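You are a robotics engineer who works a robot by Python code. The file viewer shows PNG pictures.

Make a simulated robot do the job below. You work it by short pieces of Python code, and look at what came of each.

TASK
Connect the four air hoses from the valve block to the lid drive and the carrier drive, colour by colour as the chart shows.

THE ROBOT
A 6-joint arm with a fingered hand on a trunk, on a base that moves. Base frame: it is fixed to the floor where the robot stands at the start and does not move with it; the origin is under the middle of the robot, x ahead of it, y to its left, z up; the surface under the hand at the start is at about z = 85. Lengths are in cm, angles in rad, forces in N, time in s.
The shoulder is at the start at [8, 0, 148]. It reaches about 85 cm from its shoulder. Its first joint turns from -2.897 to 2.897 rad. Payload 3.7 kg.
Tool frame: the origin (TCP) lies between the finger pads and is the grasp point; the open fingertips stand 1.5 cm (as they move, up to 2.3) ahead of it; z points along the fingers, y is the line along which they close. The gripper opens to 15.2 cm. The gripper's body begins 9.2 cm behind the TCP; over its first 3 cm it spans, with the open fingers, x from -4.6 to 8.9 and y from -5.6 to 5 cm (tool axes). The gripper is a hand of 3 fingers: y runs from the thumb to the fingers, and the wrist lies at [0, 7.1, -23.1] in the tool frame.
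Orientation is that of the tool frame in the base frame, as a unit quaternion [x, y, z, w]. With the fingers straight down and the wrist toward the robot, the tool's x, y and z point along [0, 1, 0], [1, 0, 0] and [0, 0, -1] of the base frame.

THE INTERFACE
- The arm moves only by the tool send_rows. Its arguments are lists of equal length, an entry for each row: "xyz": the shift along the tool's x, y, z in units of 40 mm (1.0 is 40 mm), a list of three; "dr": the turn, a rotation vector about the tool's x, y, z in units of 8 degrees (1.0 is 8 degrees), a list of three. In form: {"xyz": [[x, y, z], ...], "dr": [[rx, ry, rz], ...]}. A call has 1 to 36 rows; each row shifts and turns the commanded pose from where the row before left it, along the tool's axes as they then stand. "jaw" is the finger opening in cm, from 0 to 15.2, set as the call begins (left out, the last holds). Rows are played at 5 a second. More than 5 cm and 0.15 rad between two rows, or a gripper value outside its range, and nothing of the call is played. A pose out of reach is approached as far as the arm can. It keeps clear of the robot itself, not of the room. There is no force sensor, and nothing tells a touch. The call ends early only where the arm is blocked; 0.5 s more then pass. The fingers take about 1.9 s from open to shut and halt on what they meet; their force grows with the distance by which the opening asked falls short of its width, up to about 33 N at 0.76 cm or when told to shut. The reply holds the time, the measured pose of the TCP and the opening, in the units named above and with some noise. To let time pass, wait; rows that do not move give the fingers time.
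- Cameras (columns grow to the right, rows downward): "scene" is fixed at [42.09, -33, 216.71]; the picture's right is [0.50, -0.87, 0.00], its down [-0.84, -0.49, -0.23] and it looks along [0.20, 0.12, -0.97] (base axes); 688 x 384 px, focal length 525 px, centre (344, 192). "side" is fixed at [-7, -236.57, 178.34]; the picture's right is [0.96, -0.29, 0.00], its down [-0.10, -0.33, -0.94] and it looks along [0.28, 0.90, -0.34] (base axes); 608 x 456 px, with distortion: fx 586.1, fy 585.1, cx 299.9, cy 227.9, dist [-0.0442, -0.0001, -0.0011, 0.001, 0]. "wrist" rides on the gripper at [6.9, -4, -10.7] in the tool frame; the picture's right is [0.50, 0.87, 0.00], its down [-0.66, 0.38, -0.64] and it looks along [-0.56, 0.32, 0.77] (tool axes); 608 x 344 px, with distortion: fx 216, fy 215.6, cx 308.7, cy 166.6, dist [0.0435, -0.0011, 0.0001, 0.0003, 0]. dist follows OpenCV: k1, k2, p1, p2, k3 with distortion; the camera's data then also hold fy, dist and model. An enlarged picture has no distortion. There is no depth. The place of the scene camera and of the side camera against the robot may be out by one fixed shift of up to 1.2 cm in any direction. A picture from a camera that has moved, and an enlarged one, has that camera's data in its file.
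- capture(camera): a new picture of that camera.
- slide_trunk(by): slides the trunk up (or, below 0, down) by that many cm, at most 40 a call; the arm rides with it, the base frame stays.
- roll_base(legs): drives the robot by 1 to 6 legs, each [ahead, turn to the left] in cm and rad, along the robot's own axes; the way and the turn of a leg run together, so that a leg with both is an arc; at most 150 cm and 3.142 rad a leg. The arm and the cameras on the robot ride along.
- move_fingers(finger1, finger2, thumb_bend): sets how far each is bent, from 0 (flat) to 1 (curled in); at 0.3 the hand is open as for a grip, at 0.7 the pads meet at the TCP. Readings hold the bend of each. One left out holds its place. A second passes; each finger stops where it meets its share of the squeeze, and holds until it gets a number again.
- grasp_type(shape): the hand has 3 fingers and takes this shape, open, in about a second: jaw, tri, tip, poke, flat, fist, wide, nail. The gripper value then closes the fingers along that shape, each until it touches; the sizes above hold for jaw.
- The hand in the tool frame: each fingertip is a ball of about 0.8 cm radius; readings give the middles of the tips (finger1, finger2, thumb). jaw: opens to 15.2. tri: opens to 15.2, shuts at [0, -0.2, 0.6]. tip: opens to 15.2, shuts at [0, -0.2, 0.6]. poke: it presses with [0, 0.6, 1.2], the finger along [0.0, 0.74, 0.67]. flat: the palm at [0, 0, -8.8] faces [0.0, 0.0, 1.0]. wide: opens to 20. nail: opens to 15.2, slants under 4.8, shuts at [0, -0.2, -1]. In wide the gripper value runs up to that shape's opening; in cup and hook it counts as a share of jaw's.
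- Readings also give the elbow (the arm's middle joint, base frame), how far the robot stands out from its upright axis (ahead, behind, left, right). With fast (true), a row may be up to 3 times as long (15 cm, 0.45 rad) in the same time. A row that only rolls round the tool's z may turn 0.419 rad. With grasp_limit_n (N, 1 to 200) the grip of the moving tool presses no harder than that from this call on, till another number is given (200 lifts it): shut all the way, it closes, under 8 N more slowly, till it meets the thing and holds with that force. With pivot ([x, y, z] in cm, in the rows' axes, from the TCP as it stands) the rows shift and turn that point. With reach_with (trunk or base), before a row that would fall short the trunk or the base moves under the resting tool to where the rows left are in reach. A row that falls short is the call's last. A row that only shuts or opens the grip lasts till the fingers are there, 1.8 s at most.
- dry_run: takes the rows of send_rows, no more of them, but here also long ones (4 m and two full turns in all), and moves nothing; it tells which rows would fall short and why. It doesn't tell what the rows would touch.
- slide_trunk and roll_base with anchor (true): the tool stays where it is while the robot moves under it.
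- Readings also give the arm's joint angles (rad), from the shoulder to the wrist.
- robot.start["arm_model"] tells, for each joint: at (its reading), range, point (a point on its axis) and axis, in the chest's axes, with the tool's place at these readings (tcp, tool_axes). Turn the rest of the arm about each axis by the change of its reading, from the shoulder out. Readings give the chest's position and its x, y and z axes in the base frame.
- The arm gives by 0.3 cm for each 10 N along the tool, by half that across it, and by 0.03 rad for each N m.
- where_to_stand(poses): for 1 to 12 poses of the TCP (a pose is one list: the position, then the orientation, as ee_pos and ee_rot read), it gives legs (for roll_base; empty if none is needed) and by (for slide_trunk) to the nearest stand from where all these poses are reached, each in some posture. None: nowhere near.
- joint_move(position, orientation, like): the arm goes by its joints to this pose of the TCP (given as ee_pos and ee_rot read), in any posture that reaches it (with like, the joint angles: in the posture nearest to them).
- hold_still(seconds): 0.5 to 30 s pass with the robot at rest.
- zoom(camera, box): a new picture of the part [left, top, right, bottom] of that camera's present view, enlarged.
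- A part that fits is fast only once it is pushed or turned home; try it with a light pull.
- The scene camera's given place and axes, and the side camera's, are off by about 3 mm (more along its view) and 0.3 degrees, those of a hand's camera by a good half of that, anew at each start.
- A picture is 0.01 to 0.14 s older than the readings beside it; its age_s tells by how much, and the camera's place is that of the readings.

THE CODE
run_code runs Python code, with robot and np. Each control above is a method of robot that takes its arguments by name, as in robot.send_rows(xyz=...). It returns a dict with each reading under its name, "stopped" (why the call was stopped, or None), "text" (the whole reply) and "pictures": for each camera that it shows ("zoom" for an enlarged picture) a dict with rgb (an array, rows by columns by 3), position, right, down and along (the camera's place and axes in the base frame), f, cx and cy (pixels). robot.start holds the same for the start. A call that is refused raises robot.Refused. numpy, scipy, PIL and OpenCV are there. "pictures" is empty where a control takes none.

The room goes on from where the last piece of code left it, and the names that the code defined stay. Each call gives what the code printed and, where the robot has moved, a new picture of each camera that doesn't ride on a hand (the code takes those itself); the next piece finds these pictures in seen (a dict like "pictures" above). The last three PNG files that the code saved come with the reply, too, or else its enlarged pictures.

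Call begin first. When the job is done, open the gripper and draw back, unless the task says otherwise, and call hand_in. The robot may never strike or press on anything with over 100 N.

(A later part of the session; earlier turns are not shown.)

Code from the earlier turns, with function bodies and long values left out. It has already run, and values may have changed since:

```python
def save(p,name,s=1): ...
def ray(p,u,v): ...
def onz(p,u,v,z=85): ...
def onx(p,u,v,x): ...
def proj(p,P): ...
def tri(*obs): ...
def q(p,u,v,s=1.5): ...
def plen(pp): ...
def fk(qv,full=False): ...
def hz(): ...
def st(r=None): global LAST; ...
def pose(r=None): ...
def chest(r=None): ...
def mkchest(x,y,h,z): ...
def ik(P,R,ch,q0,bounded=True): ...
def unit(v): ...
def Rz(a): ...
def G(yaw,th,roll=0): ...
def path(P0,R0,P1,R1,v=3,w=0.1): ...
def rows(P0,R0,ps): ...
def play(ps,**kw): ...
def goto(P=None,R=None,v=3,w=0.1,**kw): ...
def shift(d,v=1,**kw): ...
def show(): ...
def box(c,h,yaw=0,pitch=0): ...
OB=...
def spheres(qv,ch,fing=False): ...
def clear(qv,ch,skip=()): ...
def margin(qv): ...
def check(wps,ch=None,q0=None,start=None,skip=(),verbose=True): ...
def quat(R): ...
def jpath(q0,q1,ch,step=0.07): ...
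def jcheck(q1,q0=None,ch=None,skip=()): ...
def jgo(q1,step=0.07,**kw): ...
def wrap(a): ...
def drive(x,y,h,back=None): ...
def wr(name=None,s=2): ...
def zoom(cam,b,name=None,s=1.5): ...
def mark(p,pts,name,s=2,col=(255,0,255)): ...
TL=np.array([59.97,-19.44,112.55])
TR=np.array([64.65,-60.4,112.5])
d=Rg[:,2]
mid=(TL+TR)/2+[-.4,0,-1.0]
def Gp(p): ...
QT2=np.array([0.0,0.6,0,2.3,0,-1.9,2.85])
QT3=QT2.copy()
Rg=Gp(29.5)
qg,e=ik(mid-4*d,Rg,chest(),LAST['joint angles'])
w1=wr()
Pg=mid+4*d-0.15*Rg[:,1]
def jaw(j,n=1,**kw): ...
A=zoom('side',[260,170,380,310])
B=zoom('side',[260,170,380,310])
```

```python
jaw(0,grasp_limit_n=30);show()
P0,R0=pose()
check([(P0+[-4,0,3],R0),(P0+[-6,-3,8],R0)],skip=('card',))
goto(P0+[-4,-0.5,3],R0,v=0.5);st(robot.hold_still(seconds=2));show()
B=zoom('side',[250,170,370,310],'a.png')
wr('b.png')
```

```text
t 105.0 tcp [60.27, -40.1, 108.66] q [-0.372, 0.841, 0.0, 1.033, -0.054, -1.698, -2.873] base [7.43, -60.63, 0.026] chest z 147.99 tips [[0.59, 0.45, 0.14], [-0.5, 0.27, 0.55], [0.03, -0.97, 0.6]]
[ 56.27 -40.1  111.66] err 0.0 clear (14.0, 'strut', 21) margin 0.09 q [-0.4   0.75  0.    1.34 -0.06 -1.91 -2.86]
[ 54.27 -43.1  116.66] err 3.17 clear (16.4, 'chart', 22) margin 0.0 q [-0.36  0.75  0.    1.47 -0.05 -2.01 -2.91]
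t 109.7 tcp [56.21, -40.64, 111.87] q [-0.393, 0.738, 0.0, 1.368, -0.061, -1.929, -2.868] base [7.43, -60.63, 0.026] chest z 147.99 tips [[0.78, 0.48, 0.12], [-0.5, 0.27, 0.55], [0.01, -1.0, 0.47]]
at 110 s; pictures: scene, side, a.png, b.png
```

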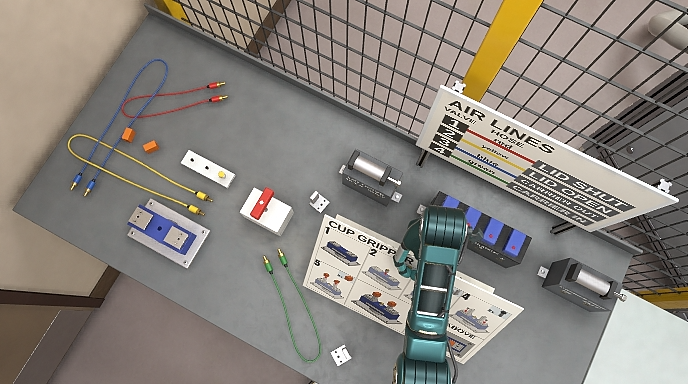

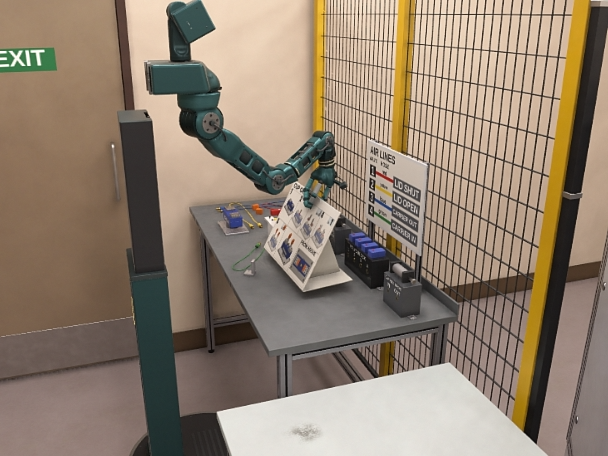

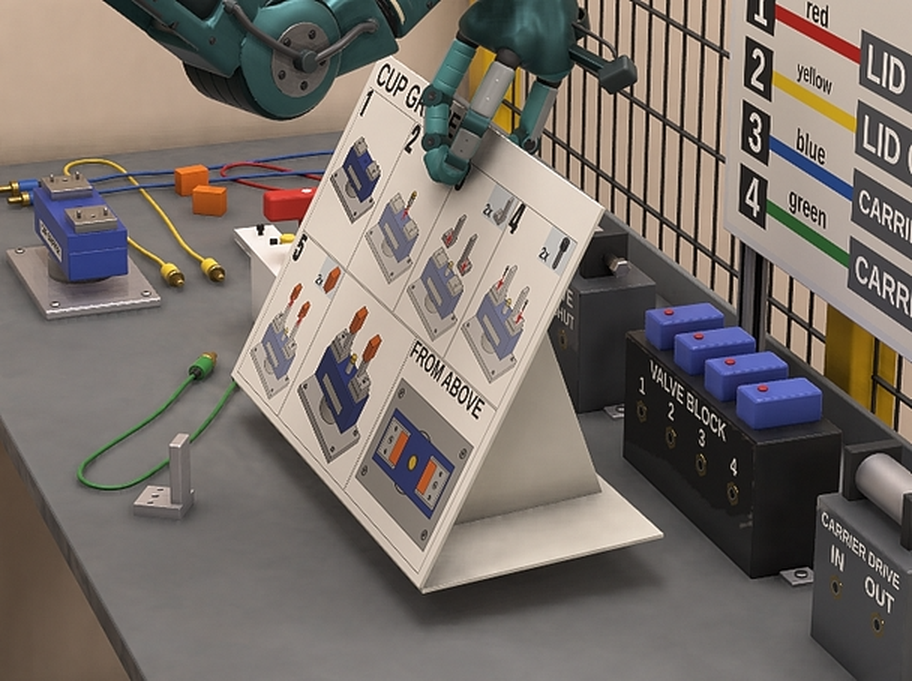

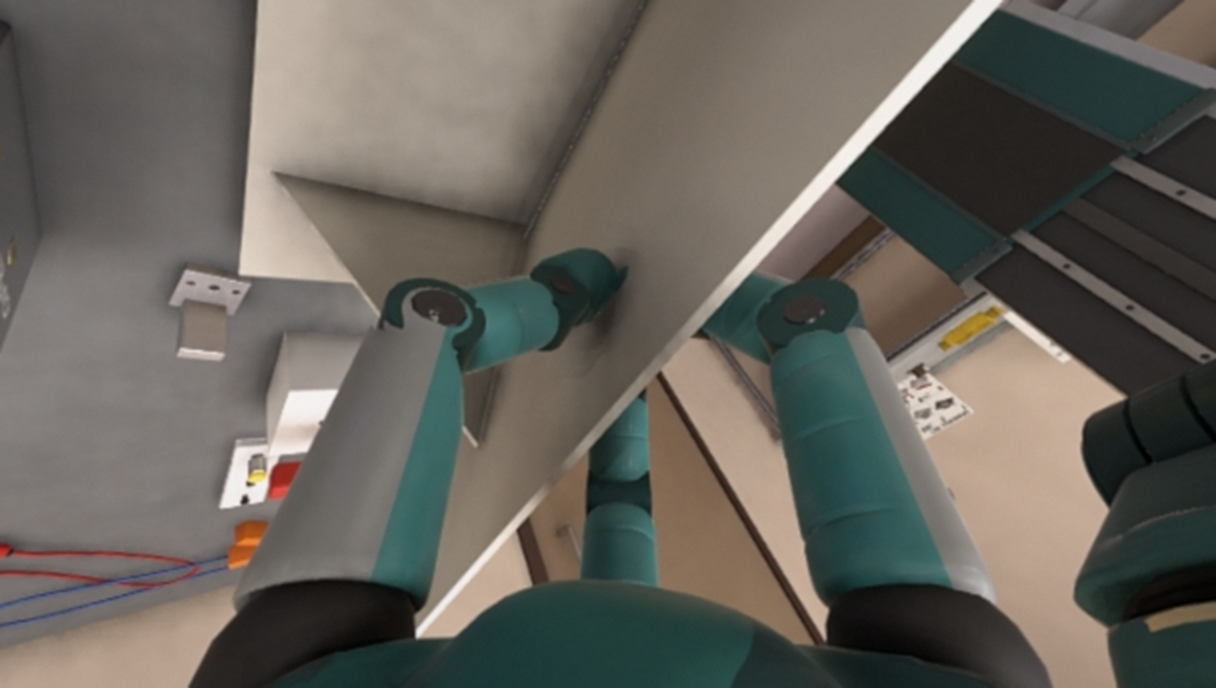

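```python
S=seen['scene'];OFF=np.array([-.4,0,-1.0])
cs={}
for n,a,b in [('TL',(327,214),(381,57)),('TR',(523,307),(603,210)),('BL',(304,285),(232,375)),('BR',(462,362),(421,591)),('KR',(494,288),(663,537))]:
    X,e=tri((S,*a),q(B,*b));cs[n]=X+OFF;print(n,X+OFF,e)
cs['KL']=cs['KR']+cs['BL']-cs['BR']
P0,R0=pose();CT={k:R0.T@(v-P0) for k,v in cs.items()}
def cardpts(P,R):
    c={k:P+R@v for k,v in CT.items()};L=[]
    for a,b in [('TL','TR'),('TL','BL'),('TR','BR'),('BL','BR'),('BL','KL'),('BR','KR'),('KL','KR'),('BL','KR'),('BR','KL')]:
        L+=[c[a]+(c[b]-c[a])*s for s in np.linspace(0,1,15)]
    return np.array(L)
def cclear(P,R,skip=('card','strut')):
    X=cardpts(P,R);o=[]
    for k,(c,Rb,h) in OB.items():
        if k in skip: continue
        o.append((round(float(np.linalg.norm(np.maximum(np.abs((X-c)@Rb)-h,0),axis=1).min()),1),k))
    return sorted(o)[:3]
def W(qv,ch):
    T,Rt=fk(qv);return ch[0]+ch[1]@T,ch[1]@Rt
q0=np.array(LAST['joint angles']);ch=chest();print(cclear(*W(q0,ch)))
qa=q0+[0.0,.12,0,-.12,0,0,0];print(W(qa,ch)[0],cclear(*W(qa,ch)))
ch2=mkchest(3.5,-60.3,.022,148);print(cclear(*W(qa,ch2)))
qb=q0+[0.0,.26,0,-.26,0,0,0];print(W(qb,ch2)[0],cclear(*W(qb,ch2)))
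ch3=mkchest(-10,-60.6,.022,148);print(cclear(*W(qb,ch3)))
for h in range(0,-91,-15):
    ch4=mkchest(-10,-60.6,np.radians(h),148);print(h,W(qb,ch4)[0],cclear(*W(qb,ch4)))
```

```text
TL [ 56.99 -20.12 115.06] [0.23, 0.23]
TR [ 60.53 -61.17 114.54] [0.11, 0.11]
BL [ 43.55 -20.82  88.78] [0.09, 0.09]
BR [ 47.1  -61.8   87.46] [0.14, 0.14]
KR [ 66.01 -60.53  88.49] [0.22, 0.22]
[(1.9, 'table'), (4.1, 'br2'), (6.9, 'valve')]
[ 58.45 -39.56 115.09] [(3.7, 'br2'), (4.5, 'valve'), (5.1, 'table')]
[(3.9, 'br2'), (5.2, 'table'), (6.2, 'br1')]
[ 56.61 -38.66 119.23] [(6.3, 'valve'), (6.5, 'br2'), (7.9, 'lid')]
[(4.5, 'br1'), (9.3, 'table'), (11.6, 'key')]
0 [ 43.58 -40.14 119.23] [(4.6, 'br1'), (9.3, 'table'), (12.6, 'key')]
-15 [ 47.05 -54.7  119.23] [(5.6, 'br1'), (9.3, 'table'), (13.1, 'valve')]
-30 [ 46.63 -69.67 119.23] [(9.3, 'table'), (9.7, 'valve'), (12.9, 'br1')]
-45 [ 42.35 -84.02 119.23] [(9.7, 'table'), (11.4, 'car'), (16.1, 'valve')]
-60 [ 34.51 -96.77 119.23] [(10.0, 'table'), (18.9, 'car'), (22.5, 'white')]
-75 [  23.63 -107.05  119.23] [(10.5, 'table'), (22.8, 'white'), (33.6, 'car')]
-90 [  10.46 -114.18  119.23] [(15.2, 'table'), (23.2, 'white'), (46.2, 'car')]
at 110 s; pictures: none, as the robot has not moved
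```

```python
jgo(qa,step=0.015)
st(robot.roll_base(legs=[[-4,0]]))
jgo(qb,step=0.015);show()
st(robot.roll_base(legs=[[-13,0]]));show()
wr('b.png')
```

```text
t 115.9 tcp [56.67, -38.74, 118.88] q [-0.393, 0.997, 0.0, 1.1, -0.061, -1.92, -2.868] base [3.57, -60.41, 0.022] chest z 148.02 tips [[0.78, 0.48, 0.12], [-0.5, 0.27, 0.55], [0.01, -1.0, 0.47]]
t 117.8 tcp [43.46, -38.93, 118.91] q [-0.393, 0.997, 0.0, 1.101, -0.061, -1.92, -2.868] base [-9.69, -60.69, 0.024] chest z 147.98 tips [[0.78, 0.48, 0.12], [-0.5, 0.27, 0.55], [-0.08, -0.85, 0.54]]
at 118 s; pictures: scene, side, b.png
```

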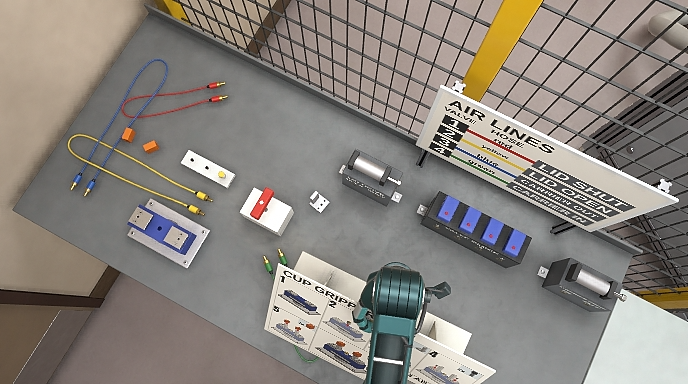

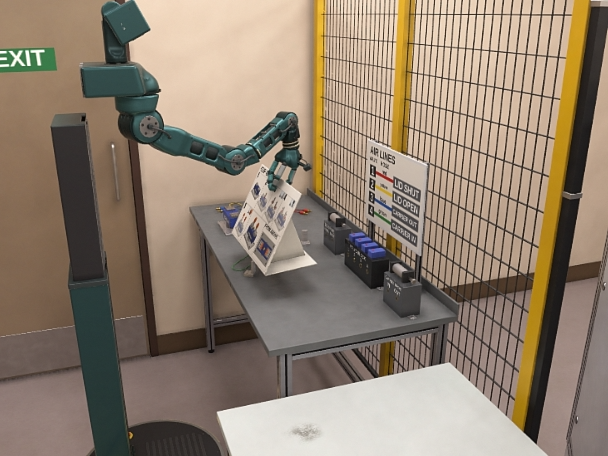

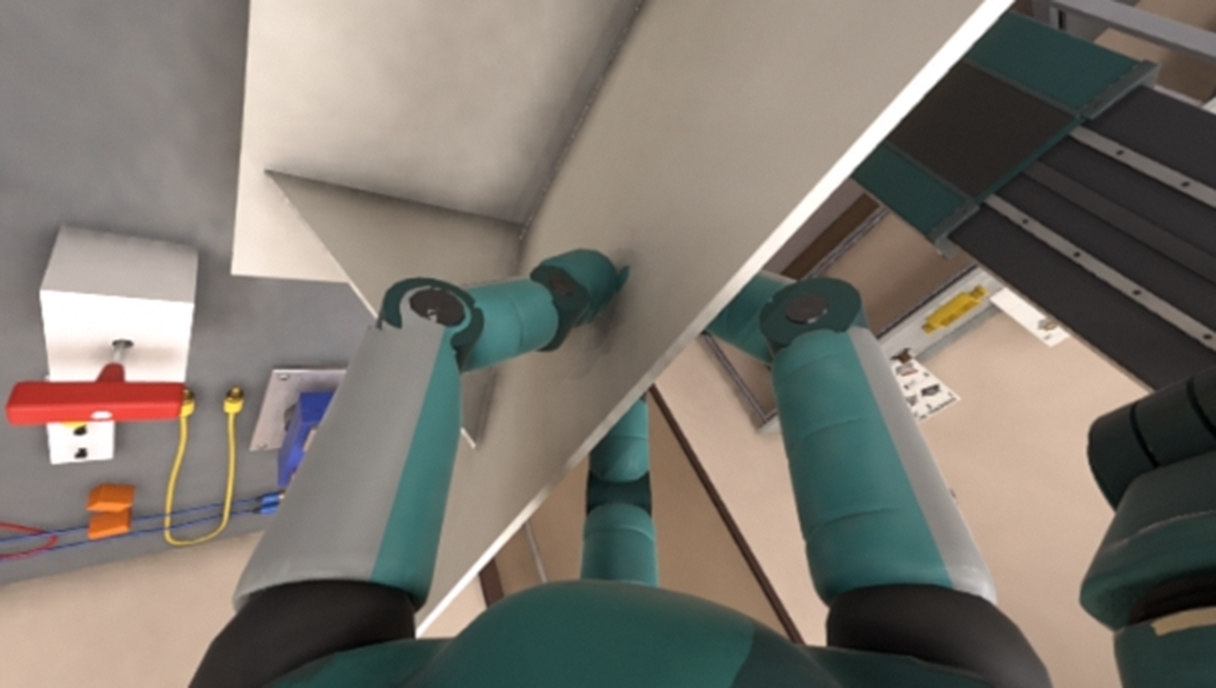

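```python
st(robot.roll_base(legs=[[-9,0]]))
st(robot.roll_base(legs=[[0,-np.pi/2-0.02]]));show()
zz=zoom('side',[150,360,310,456],'a.png')
wr('b.png')
```

```text
t 124.5 tcp [1.88, -114.49, 118.8] q [-0.393, 0.997, 0.0, 1.098, -0.061, -1.918, -2.868] base [-18.51, -61.08, -1.566] chest z 147.86 tips [[0.78, 0.48, 0.12], [-0.5, 0.27, 0.55], [-0.08, -0.85, 0.54]]
at 124 s; pictures: scene, side, a.png, b.png
```

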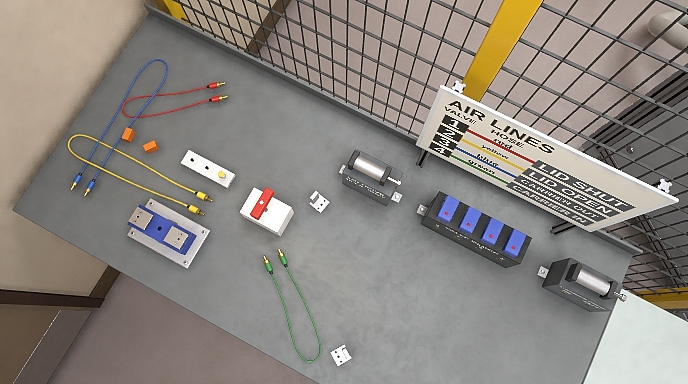

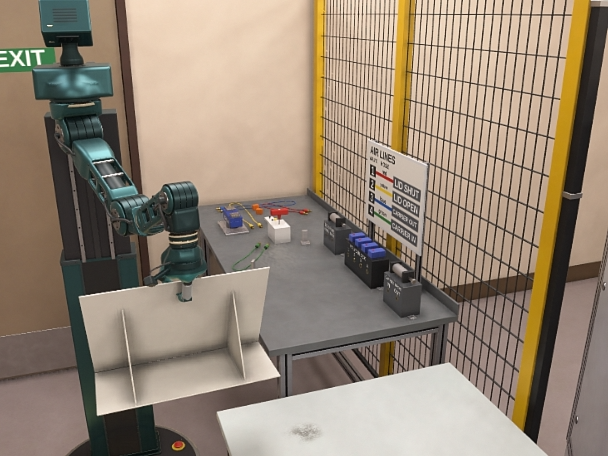

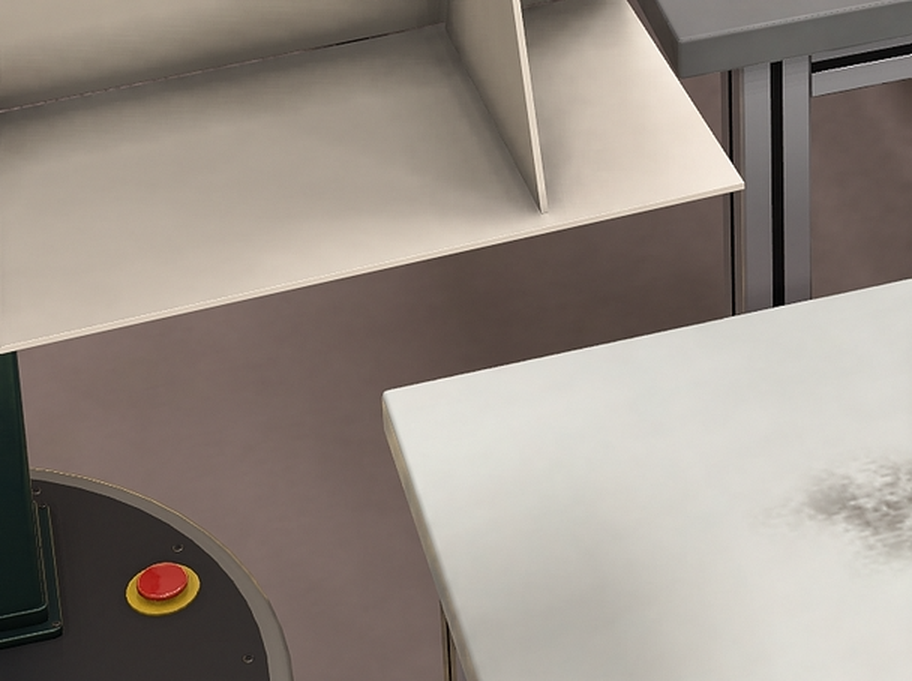

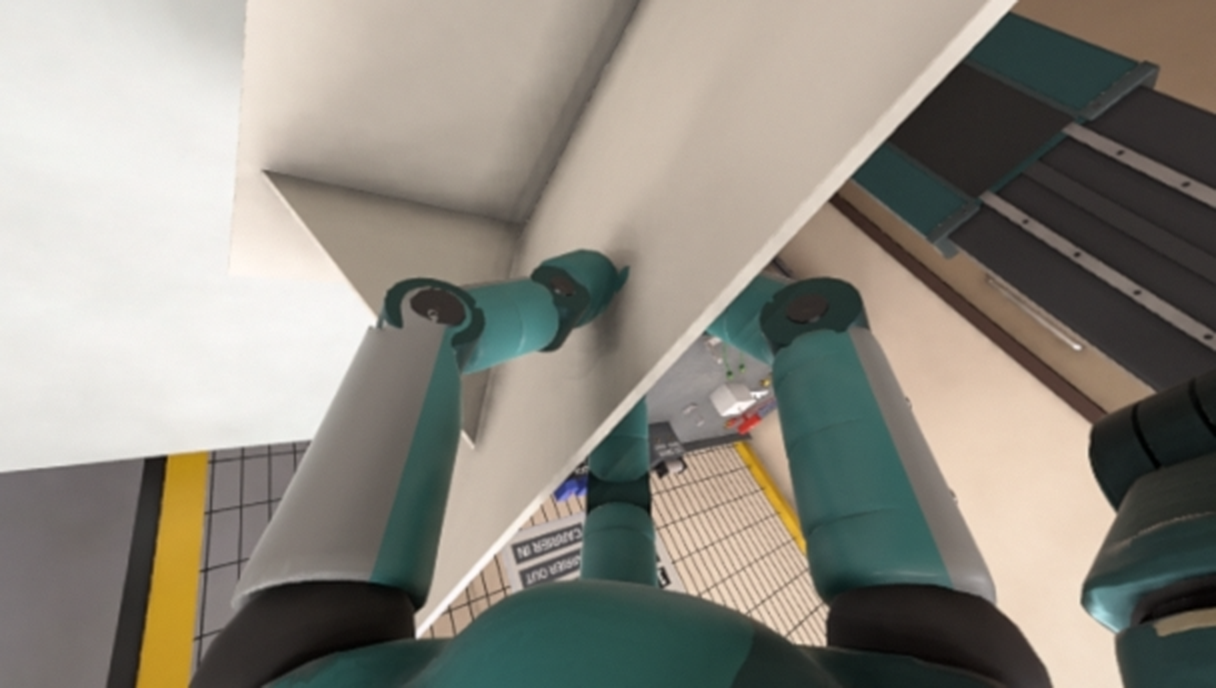

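```python
w1=wr();print(onz(*q(w1,2,472,2),72),onz(*q(w1,300,442,2),72))
r=st(robot.roll_base(legs=[[0,-0.04],[28,0]]));print(r['stopped']);show()
h=LAST['robot x, y, heading'][2]
r=st(robot.roll_base(legs=[[0,float(np.radians(-51)-h)]]));print(r['stopped']);show()
P0,R0=pose();print({k:(P0+R0@v).round(1) for k,v in CT.items()})
wr('b.png')
```

```text
[  87.11 -136.68   72.  ] [  86.29 -105.11   72.  ]
None
t 127.5 tcp [-1.27, -143.42, 118.91] q [-0.393, 0.997, 0.0, 1.098, -0.061, -1.918, -2.868] base [-19.54, -89.02, -1.608] chest z 148.05 tips [[0.78, 0.48, 0.12], [-0.5, 0.27, 0.55], [-0.08, -0.85, 0.54]]
None
t 130.5 tcp [30.15, -117.53, 118.8] q [-0.391, 0.997, 0.0, 1.1, -0.061, -1.92, -2.868] base [-19.66, -88.99, -0.879] chest z 148.05 tips [[0.78, 0.48, 0.12], [-0.5, 0.27, 0.55], [-0.08, -0.85, 0.54]]
{'TL': array([  46.8, -105.5,  122. ]), 'TR': array([  16.6, -133.6,  121.5]), 'BL': array([ 38. , -95.3,  95.7]), 'BR': array([   7.9, -123.4,   94.4]), 'KR': array([  20.5, -137.5,   95.4]), 'KL': array([  50.6, -109.5,   96.7])}
at 130 s; pictures: scene, side, b.png
```

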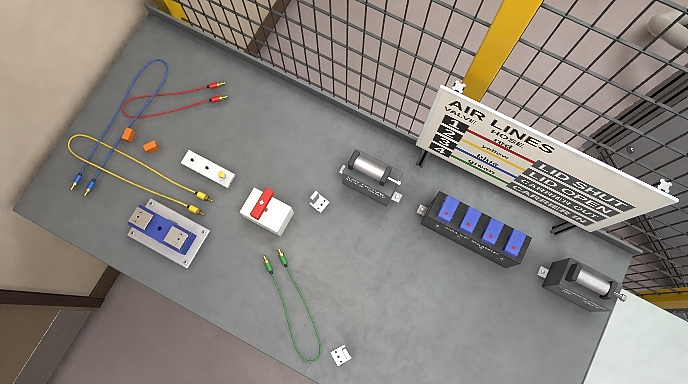

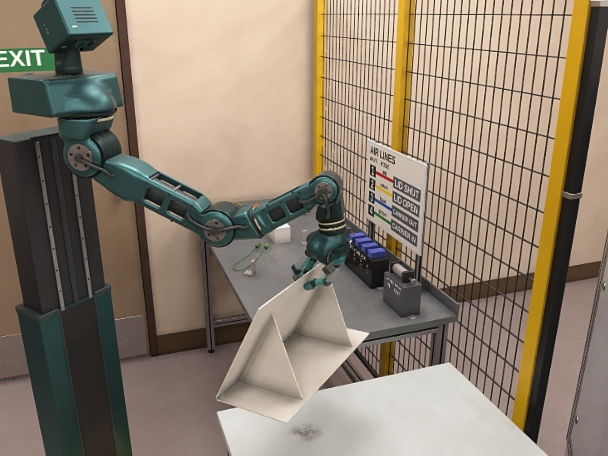

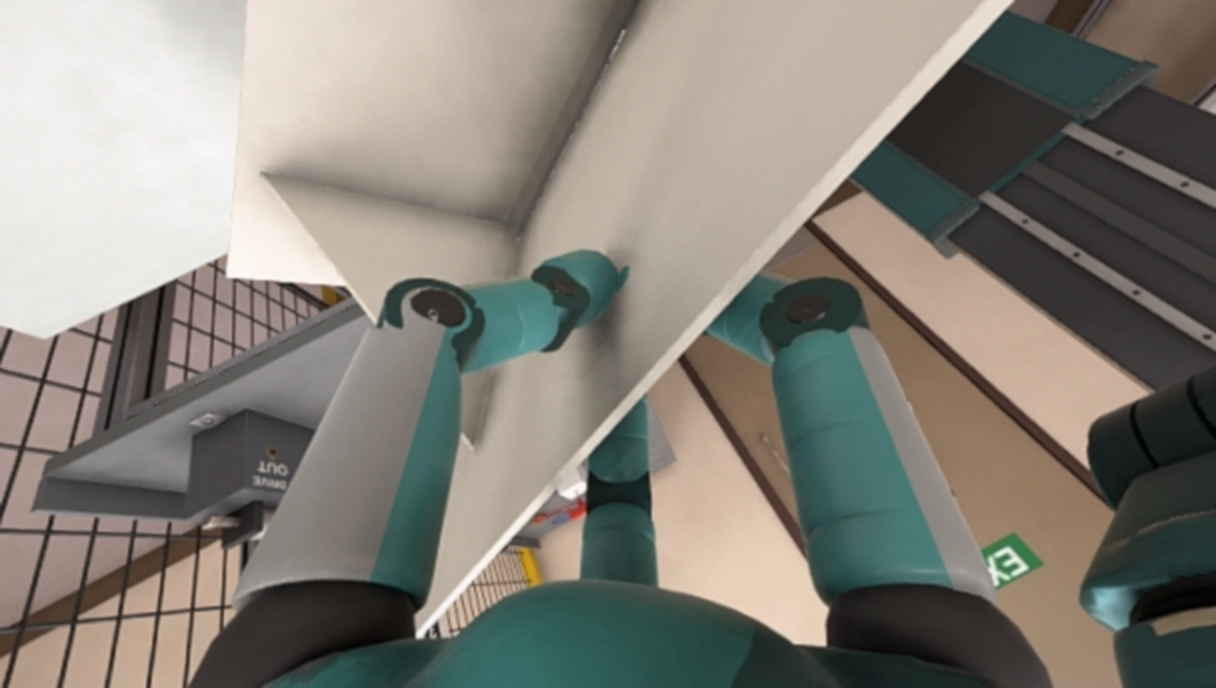

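```python
P0,R0=pose()
ok,_=check([(P0+[2.2,-2.6,-2],R0)],skip=('card',))
if ok: goto(P0+[2.2,-2.6,-2],R0,v=0.6)
r=st(robot.slide_trunk(by=-18));show();print(r['stopped'])
zoom('side',[190,340,400,456],'a.png')
wr('b.png')
```

```text
[  32.35 -120.13  116.8 ] err 0.0 clear (47.8, 'table', 21) margin 0.13 q [-0.37  1.11  0.    0.76 -0.05 -1.69 -2.87]
t 135.0 tcp [32.29, -120.15, 99.12] q [-0.368, 1.112, 0.0, 0.773, -0.054, -1.707, -2.876] base [-19.66, -88.99, -0.879] chest z 130.08 tips [[0.78, 0.48, 0.12], [-0.5, 0.27, 0.55], [-0.08, -0.85, 0.54]]
None
at 135 s; pictures: scene, side, a.png, b.png
```

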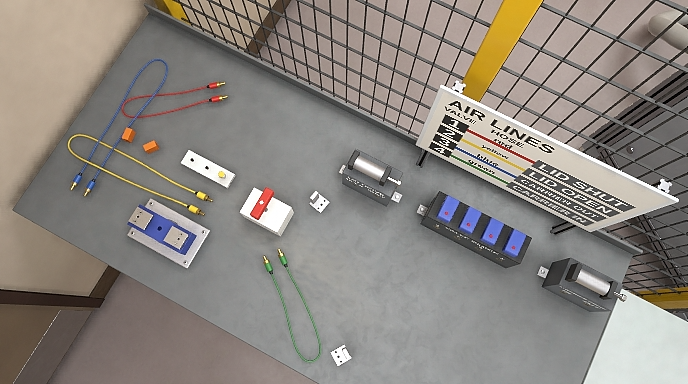

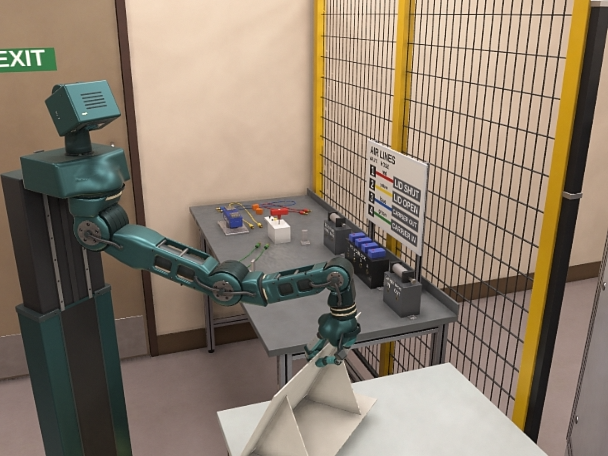

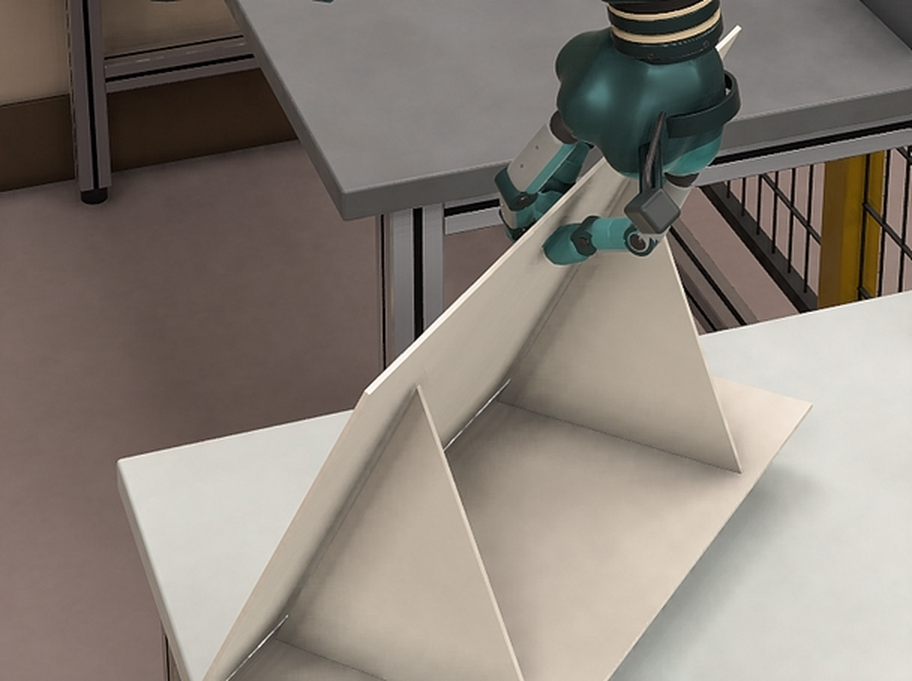

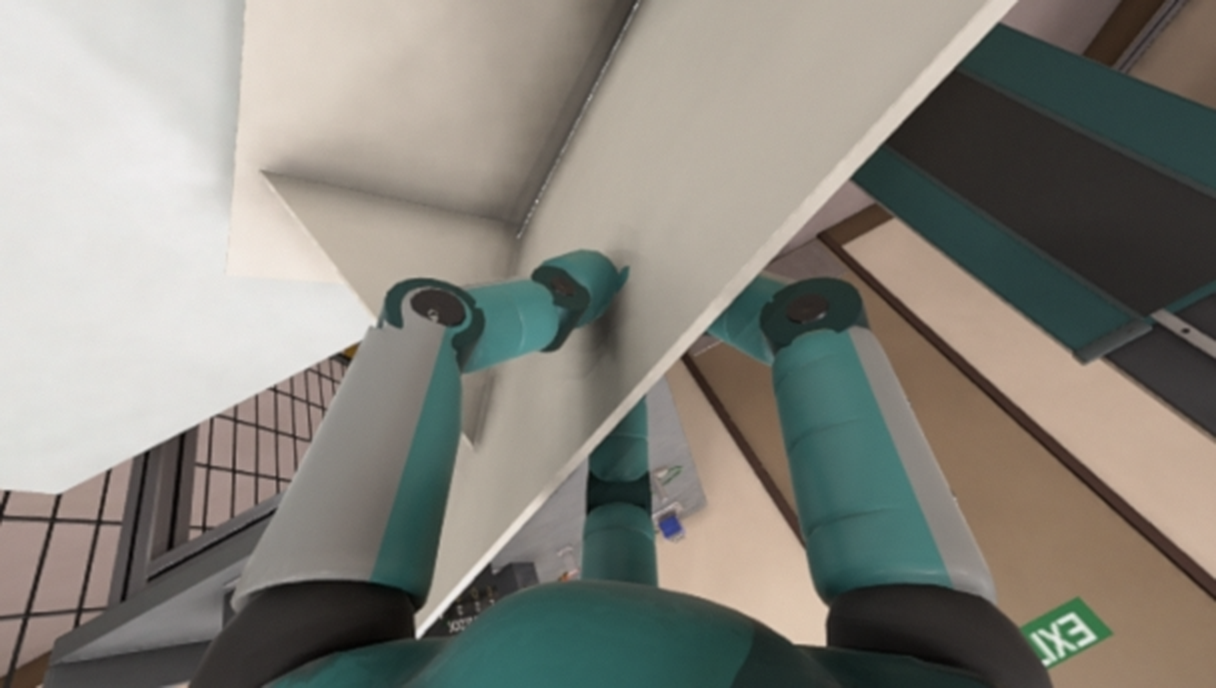

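```python
ims=[]
for dz in [-2,-0.7,-0.7,-0.6]:
    shift([0,0,dz],v=0.3);show()
    w=wr();ims.append(w['rgb'][:200,60:330])
save(np.hstack(ims),'b.png',1.6)
zoom('side',[190,340,400,456],'a.png')
```

```text
t 136.9 tcp [32.29, -120.24, 96.99] q [-0.368, 1.093, 0.0, 0.735, -0.054, -1.651, -2.873] base [-19.66, -88.99, -0.879] chest z 130.08 tips [[0.78, 0.48, 0.12], [-0.5, 0.27, 0.55], [-0.08, -0.85, 0.54]]
t 138.0 tcp [32.39, -120.04, 96.21] q [-0.37, 1.089, 0.0, 0.716, -0.054, -1.627, -2.871] base [-19.66, -88.99, -0.879] chest z 130.08 tips [[0.78, 0.48, 0.12], [-0.5, 0.27, 0.55], [-0.08, -0.85, 0.54]]
t 139.1 tcp [32.3, -120.14, 95.72] q [-0.37, 1.089, 0.0, 0.691, -0.054, -1.606, -2.871] base [-19.66, -88.99, -0.879] chest z 130.08 tips [[0.78, 0.48, 0.12], [-0.5, 0.27, 0.55], [-0.08, -0.85, 0.54]]
t 140.0 tcp [32.3, -120.16, 95.03] q [-0.368, 1.089, 0.0, 0.668, -0.052, -1.585, -2.869] base [-19.66, -88.99, -0.879] chest z 130.08 tips [[0.78, 0.48, 0.12], [-0.5, 0.27, 0.55], [-0.08, -0.85, 0.54]]
at 140 s; pictures: scene, side, b.png, a.png
```

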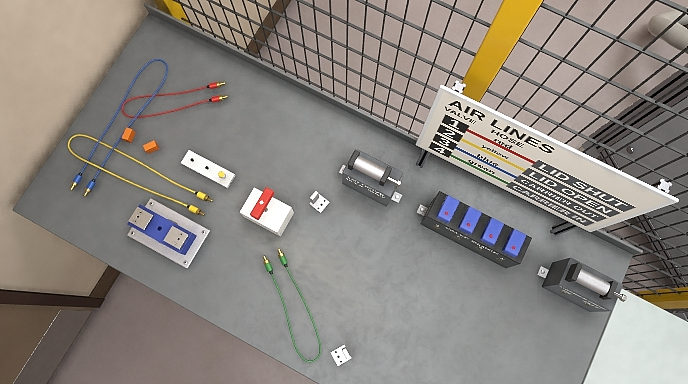

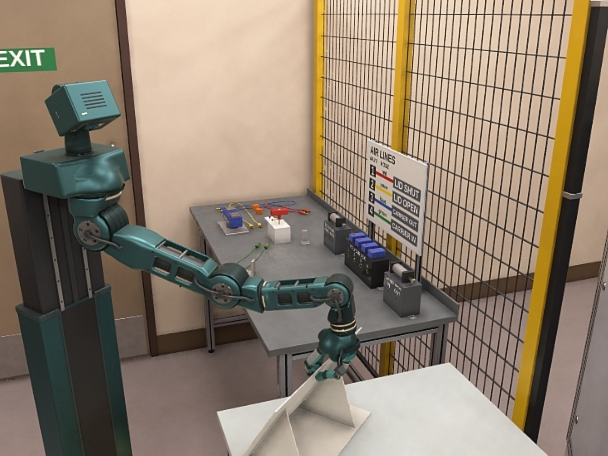

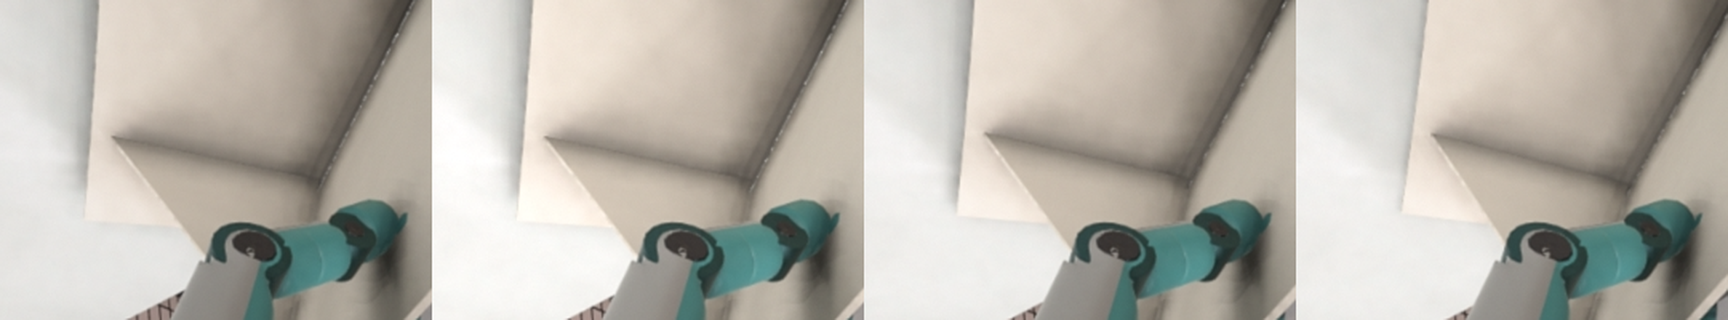

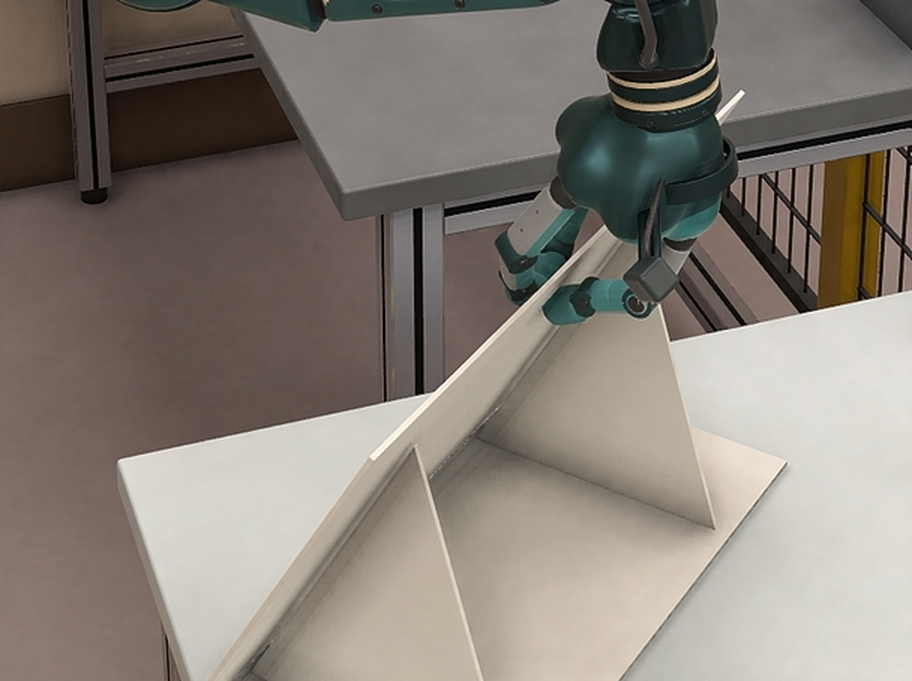

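```python
shift([0,0,-0.15]);CARD_PARK=dict(LAST)
jaw(3);jaw(11);show()
P0,R0=pose();goto(P0-2*R0[:,2],R0,v=0.7)
r=st(robot.slide_trunk(by=17.9));show()
wr('b.png')
zoom('side',[190,340,400,456],'a.png')
```

```text
t 143.6 tcp [32.15, -120.12, 94.78] q [-0.368, 1.079, 0.0, 0.682, -0.054, -1.587, -2.871] base [-19.66, -88.99, -0.879] chest z 130.08 tips [[5.56, 3.19, 0.57], [-5.45, 3.2, 0.61], [0.02, -6.38, 0.76]]
t 147.6 tcp [32.9, -120.86, 114.33] q [-0.367, 1.164, 0.0, 0.56, -0.052, -1.55, -2.871] base [-19.66, -88.99, -0.879] chest z 147.52 tips [[5.56, 3.19, 0.57], [-5.45, 3.2, 0.61], [0.02, -6.38, 0.76]]
at 148 s; pictures: scene, side, b.png, a.png
```

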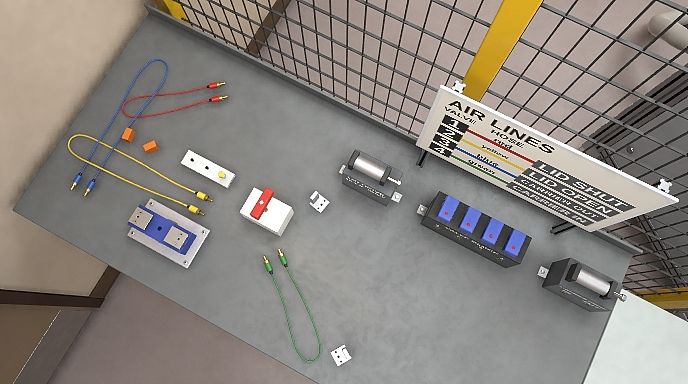

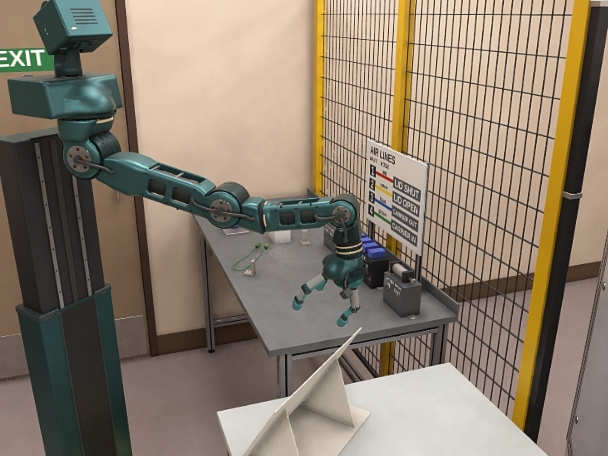

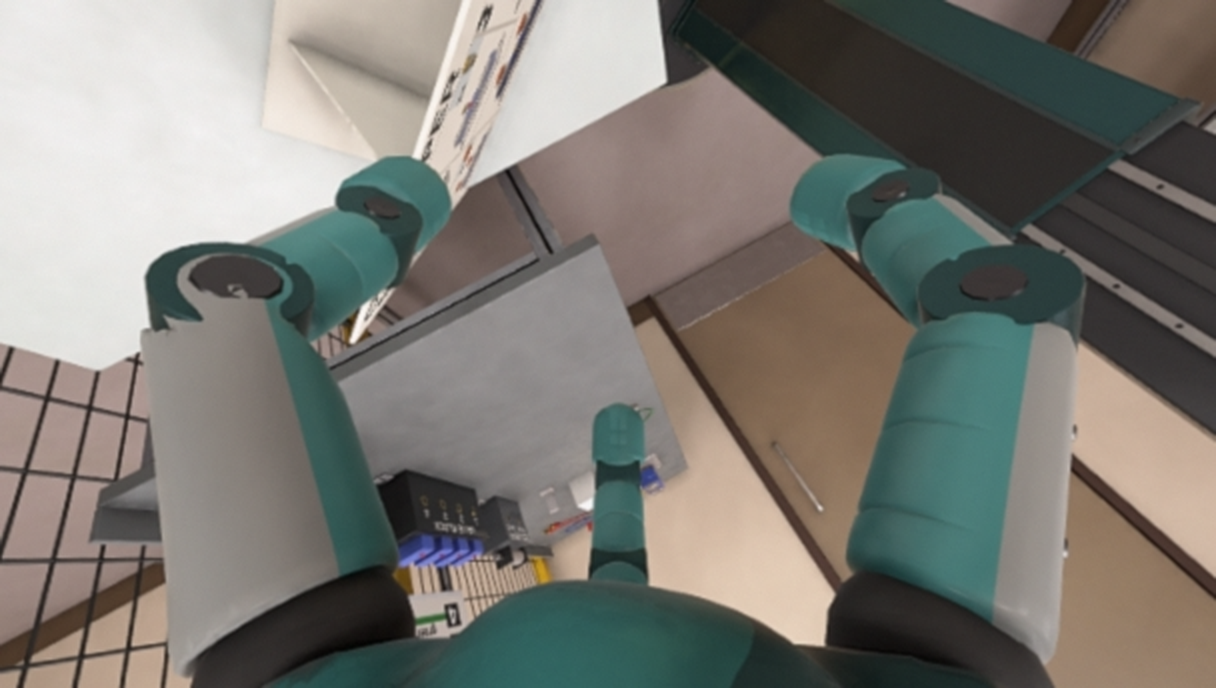

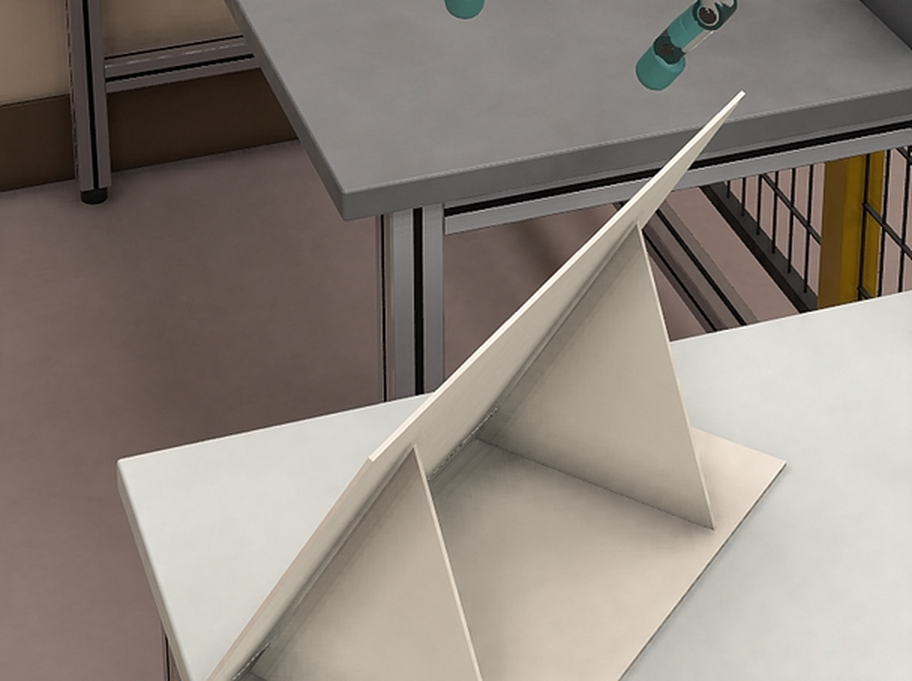

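```python
del OB['card'],OB['strut']
OB['pcard']=box([30.5,-118,85],[10,21,14],-47)
st(robot.slide_trunk(by=0.45))
QT3=np.array([-0.2,0.6,0,2.2,0,-1.9,-2.85])
if jcheck(QT3)>3: jgo(QT3,jaw=5)
drive(-19.5,-58,0,back=True)
drive(10,-45,0)
QH=np.array([0,0.35,0,1.6,0,-1.85,0])
qm=QT3.copy();qm[6]=0;qm[0]=0
if jcheck(qm)>3: jgo(qm,step=0.12)
if jcheck(QH)>3: jgo(QH)
show();wr('b.png')
```

```text
jcheck clear (20.4, 'pcard', 21) min tcp z 114.6 end [  22.65 -122.25  124.23] [ 0.29  0.01 -0.96]
drive None [-19.84, -57.6, -0.003]
drive None [10.52, -45.08, 0.007]
jcheck clear (15.4, 'chart', 21) min tcp z 124.2 end [ 76.06 -44.53 138.64] [1.   0.01 0.03]
jcheck clear (9.1, 'valve', 21) min tcp z 102.2 end [ 70.72 -44.62 102.16] [ 0.72  0.01 -0.7 ]
t 174.1 tcp [70.42, -44.28, 102.12] q [-0.01, 0.337, 0.0, 1.618, -0.007, -1.85, 0.01] base [10.52, -45.08, 0.007] chest z 147.73 tips [[2.81, 1.64, 0.61], [-2.81, 1.59, 0.61], [0.04, -3.28, 0.58]]
at 174 s; pictures: scene, side, b.png
```

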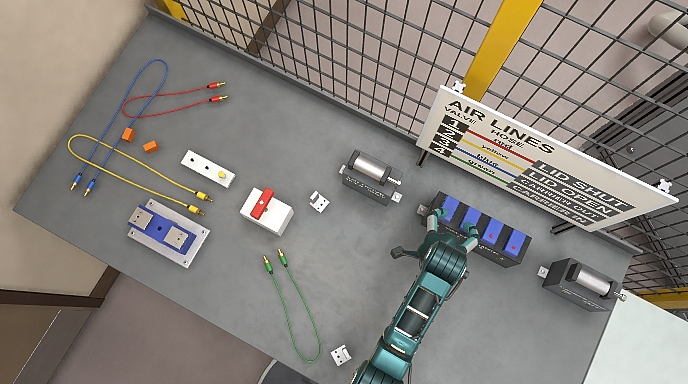

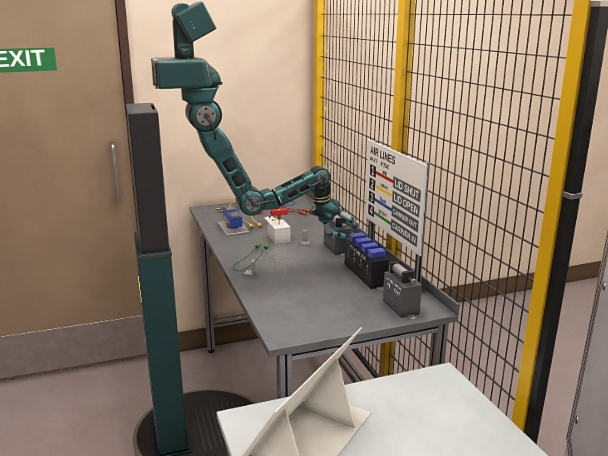

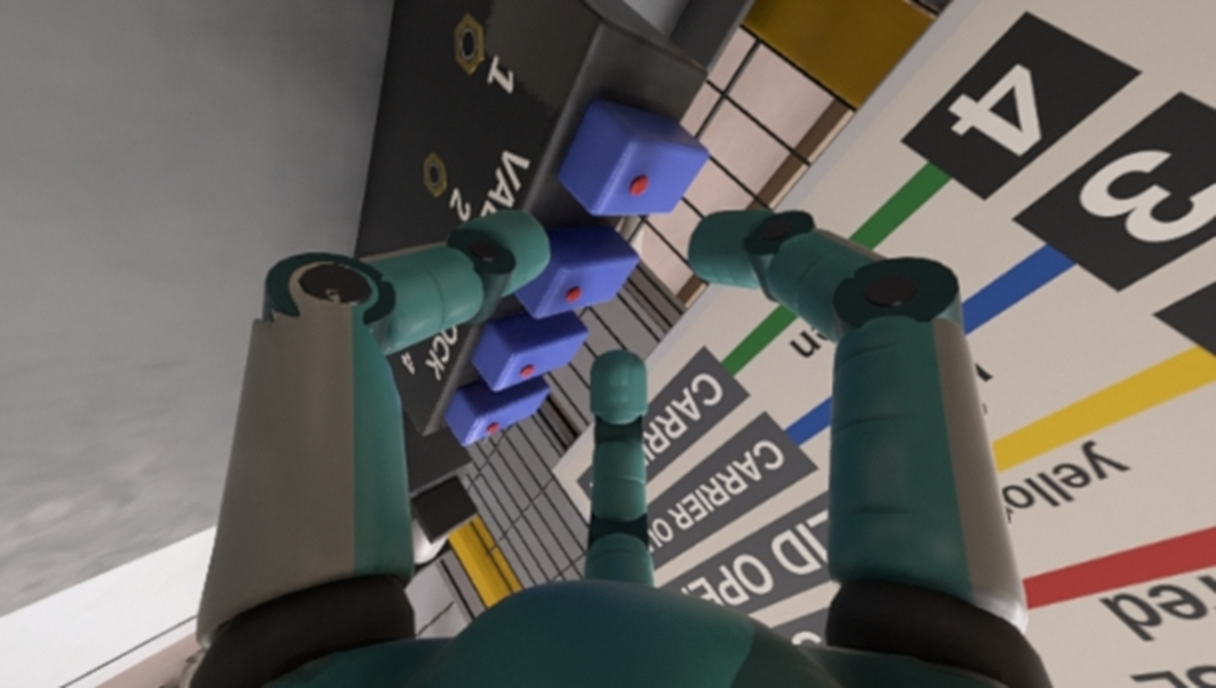

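```python
def spheres(qv,ch):
    c,C=ch;T,Rt,p=fk(qv,True);L=[]
    for a,b,r in [(p[1],p[3],6),(p[3],p[5],5),(p[5],p[6],4.5)]:
        for s in np.linspace(0,1,7): L.append((a+(b-a)*s,r))
    L+=[(T+Rt@[0,0,-11.5],5.2),(T+Rt@[6.9,-4,-11.7],2.0)]
    for t in LAST['fingertips']: L.append((T+Rt@t,0.8))
    return np.array([c+C@x for x,r in L]),np.array([r for x,r in L])
OB['table']=box([57.5,-17,82.9],[32,73,2],2.3)
FY=2.45
goto([62,-44.5,101],G(FY,42))
SV=[]
for P,R in [([63,-50,93],G(FY,42)),([63,-57,94],G(FY,42)),([63,-63,93],G(FY,42)),([62,-45,93],G(FY,42))]:
    ok,_=check([(P,R)])
    if ok: goto(P,R);st();SV.append(wr())
save(np.vstack([np.hstack([p['rgb'] for p in SV[:2]]),np.hstack([p['rgb'] for p in SV[2:]])]),'a.png',1.4)
```

```text
[ 63. -50.  93.] err 0.0 clear (4.7, 'table', 25) margin 0.08 q [ 0.16  0.14  0.    1.58  0.01 -1.69 -0.2 ]
[ 63. -57.  94.] err 0.0 clear (5.0, 'table', 25) margin 0.3 q [ 0.35  0.2   0.    1.54  0.01 -1.71 -0.39]
[ 63. -63.  93.] err 0.0 clear (4.7, 'table', 25) margin 0.32 q [ 0.5   0.27  0.    1.4   0.02 -1.64 -0.53]
[ 62. -45.  93.] err 0.0 clear (4.7, 'table', 25) margin 0.31 q [ 0.02  0.1   0.    1.63  0.   -1.7  -0.05]
at 182 s; pictures: scene, side, a.png
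```

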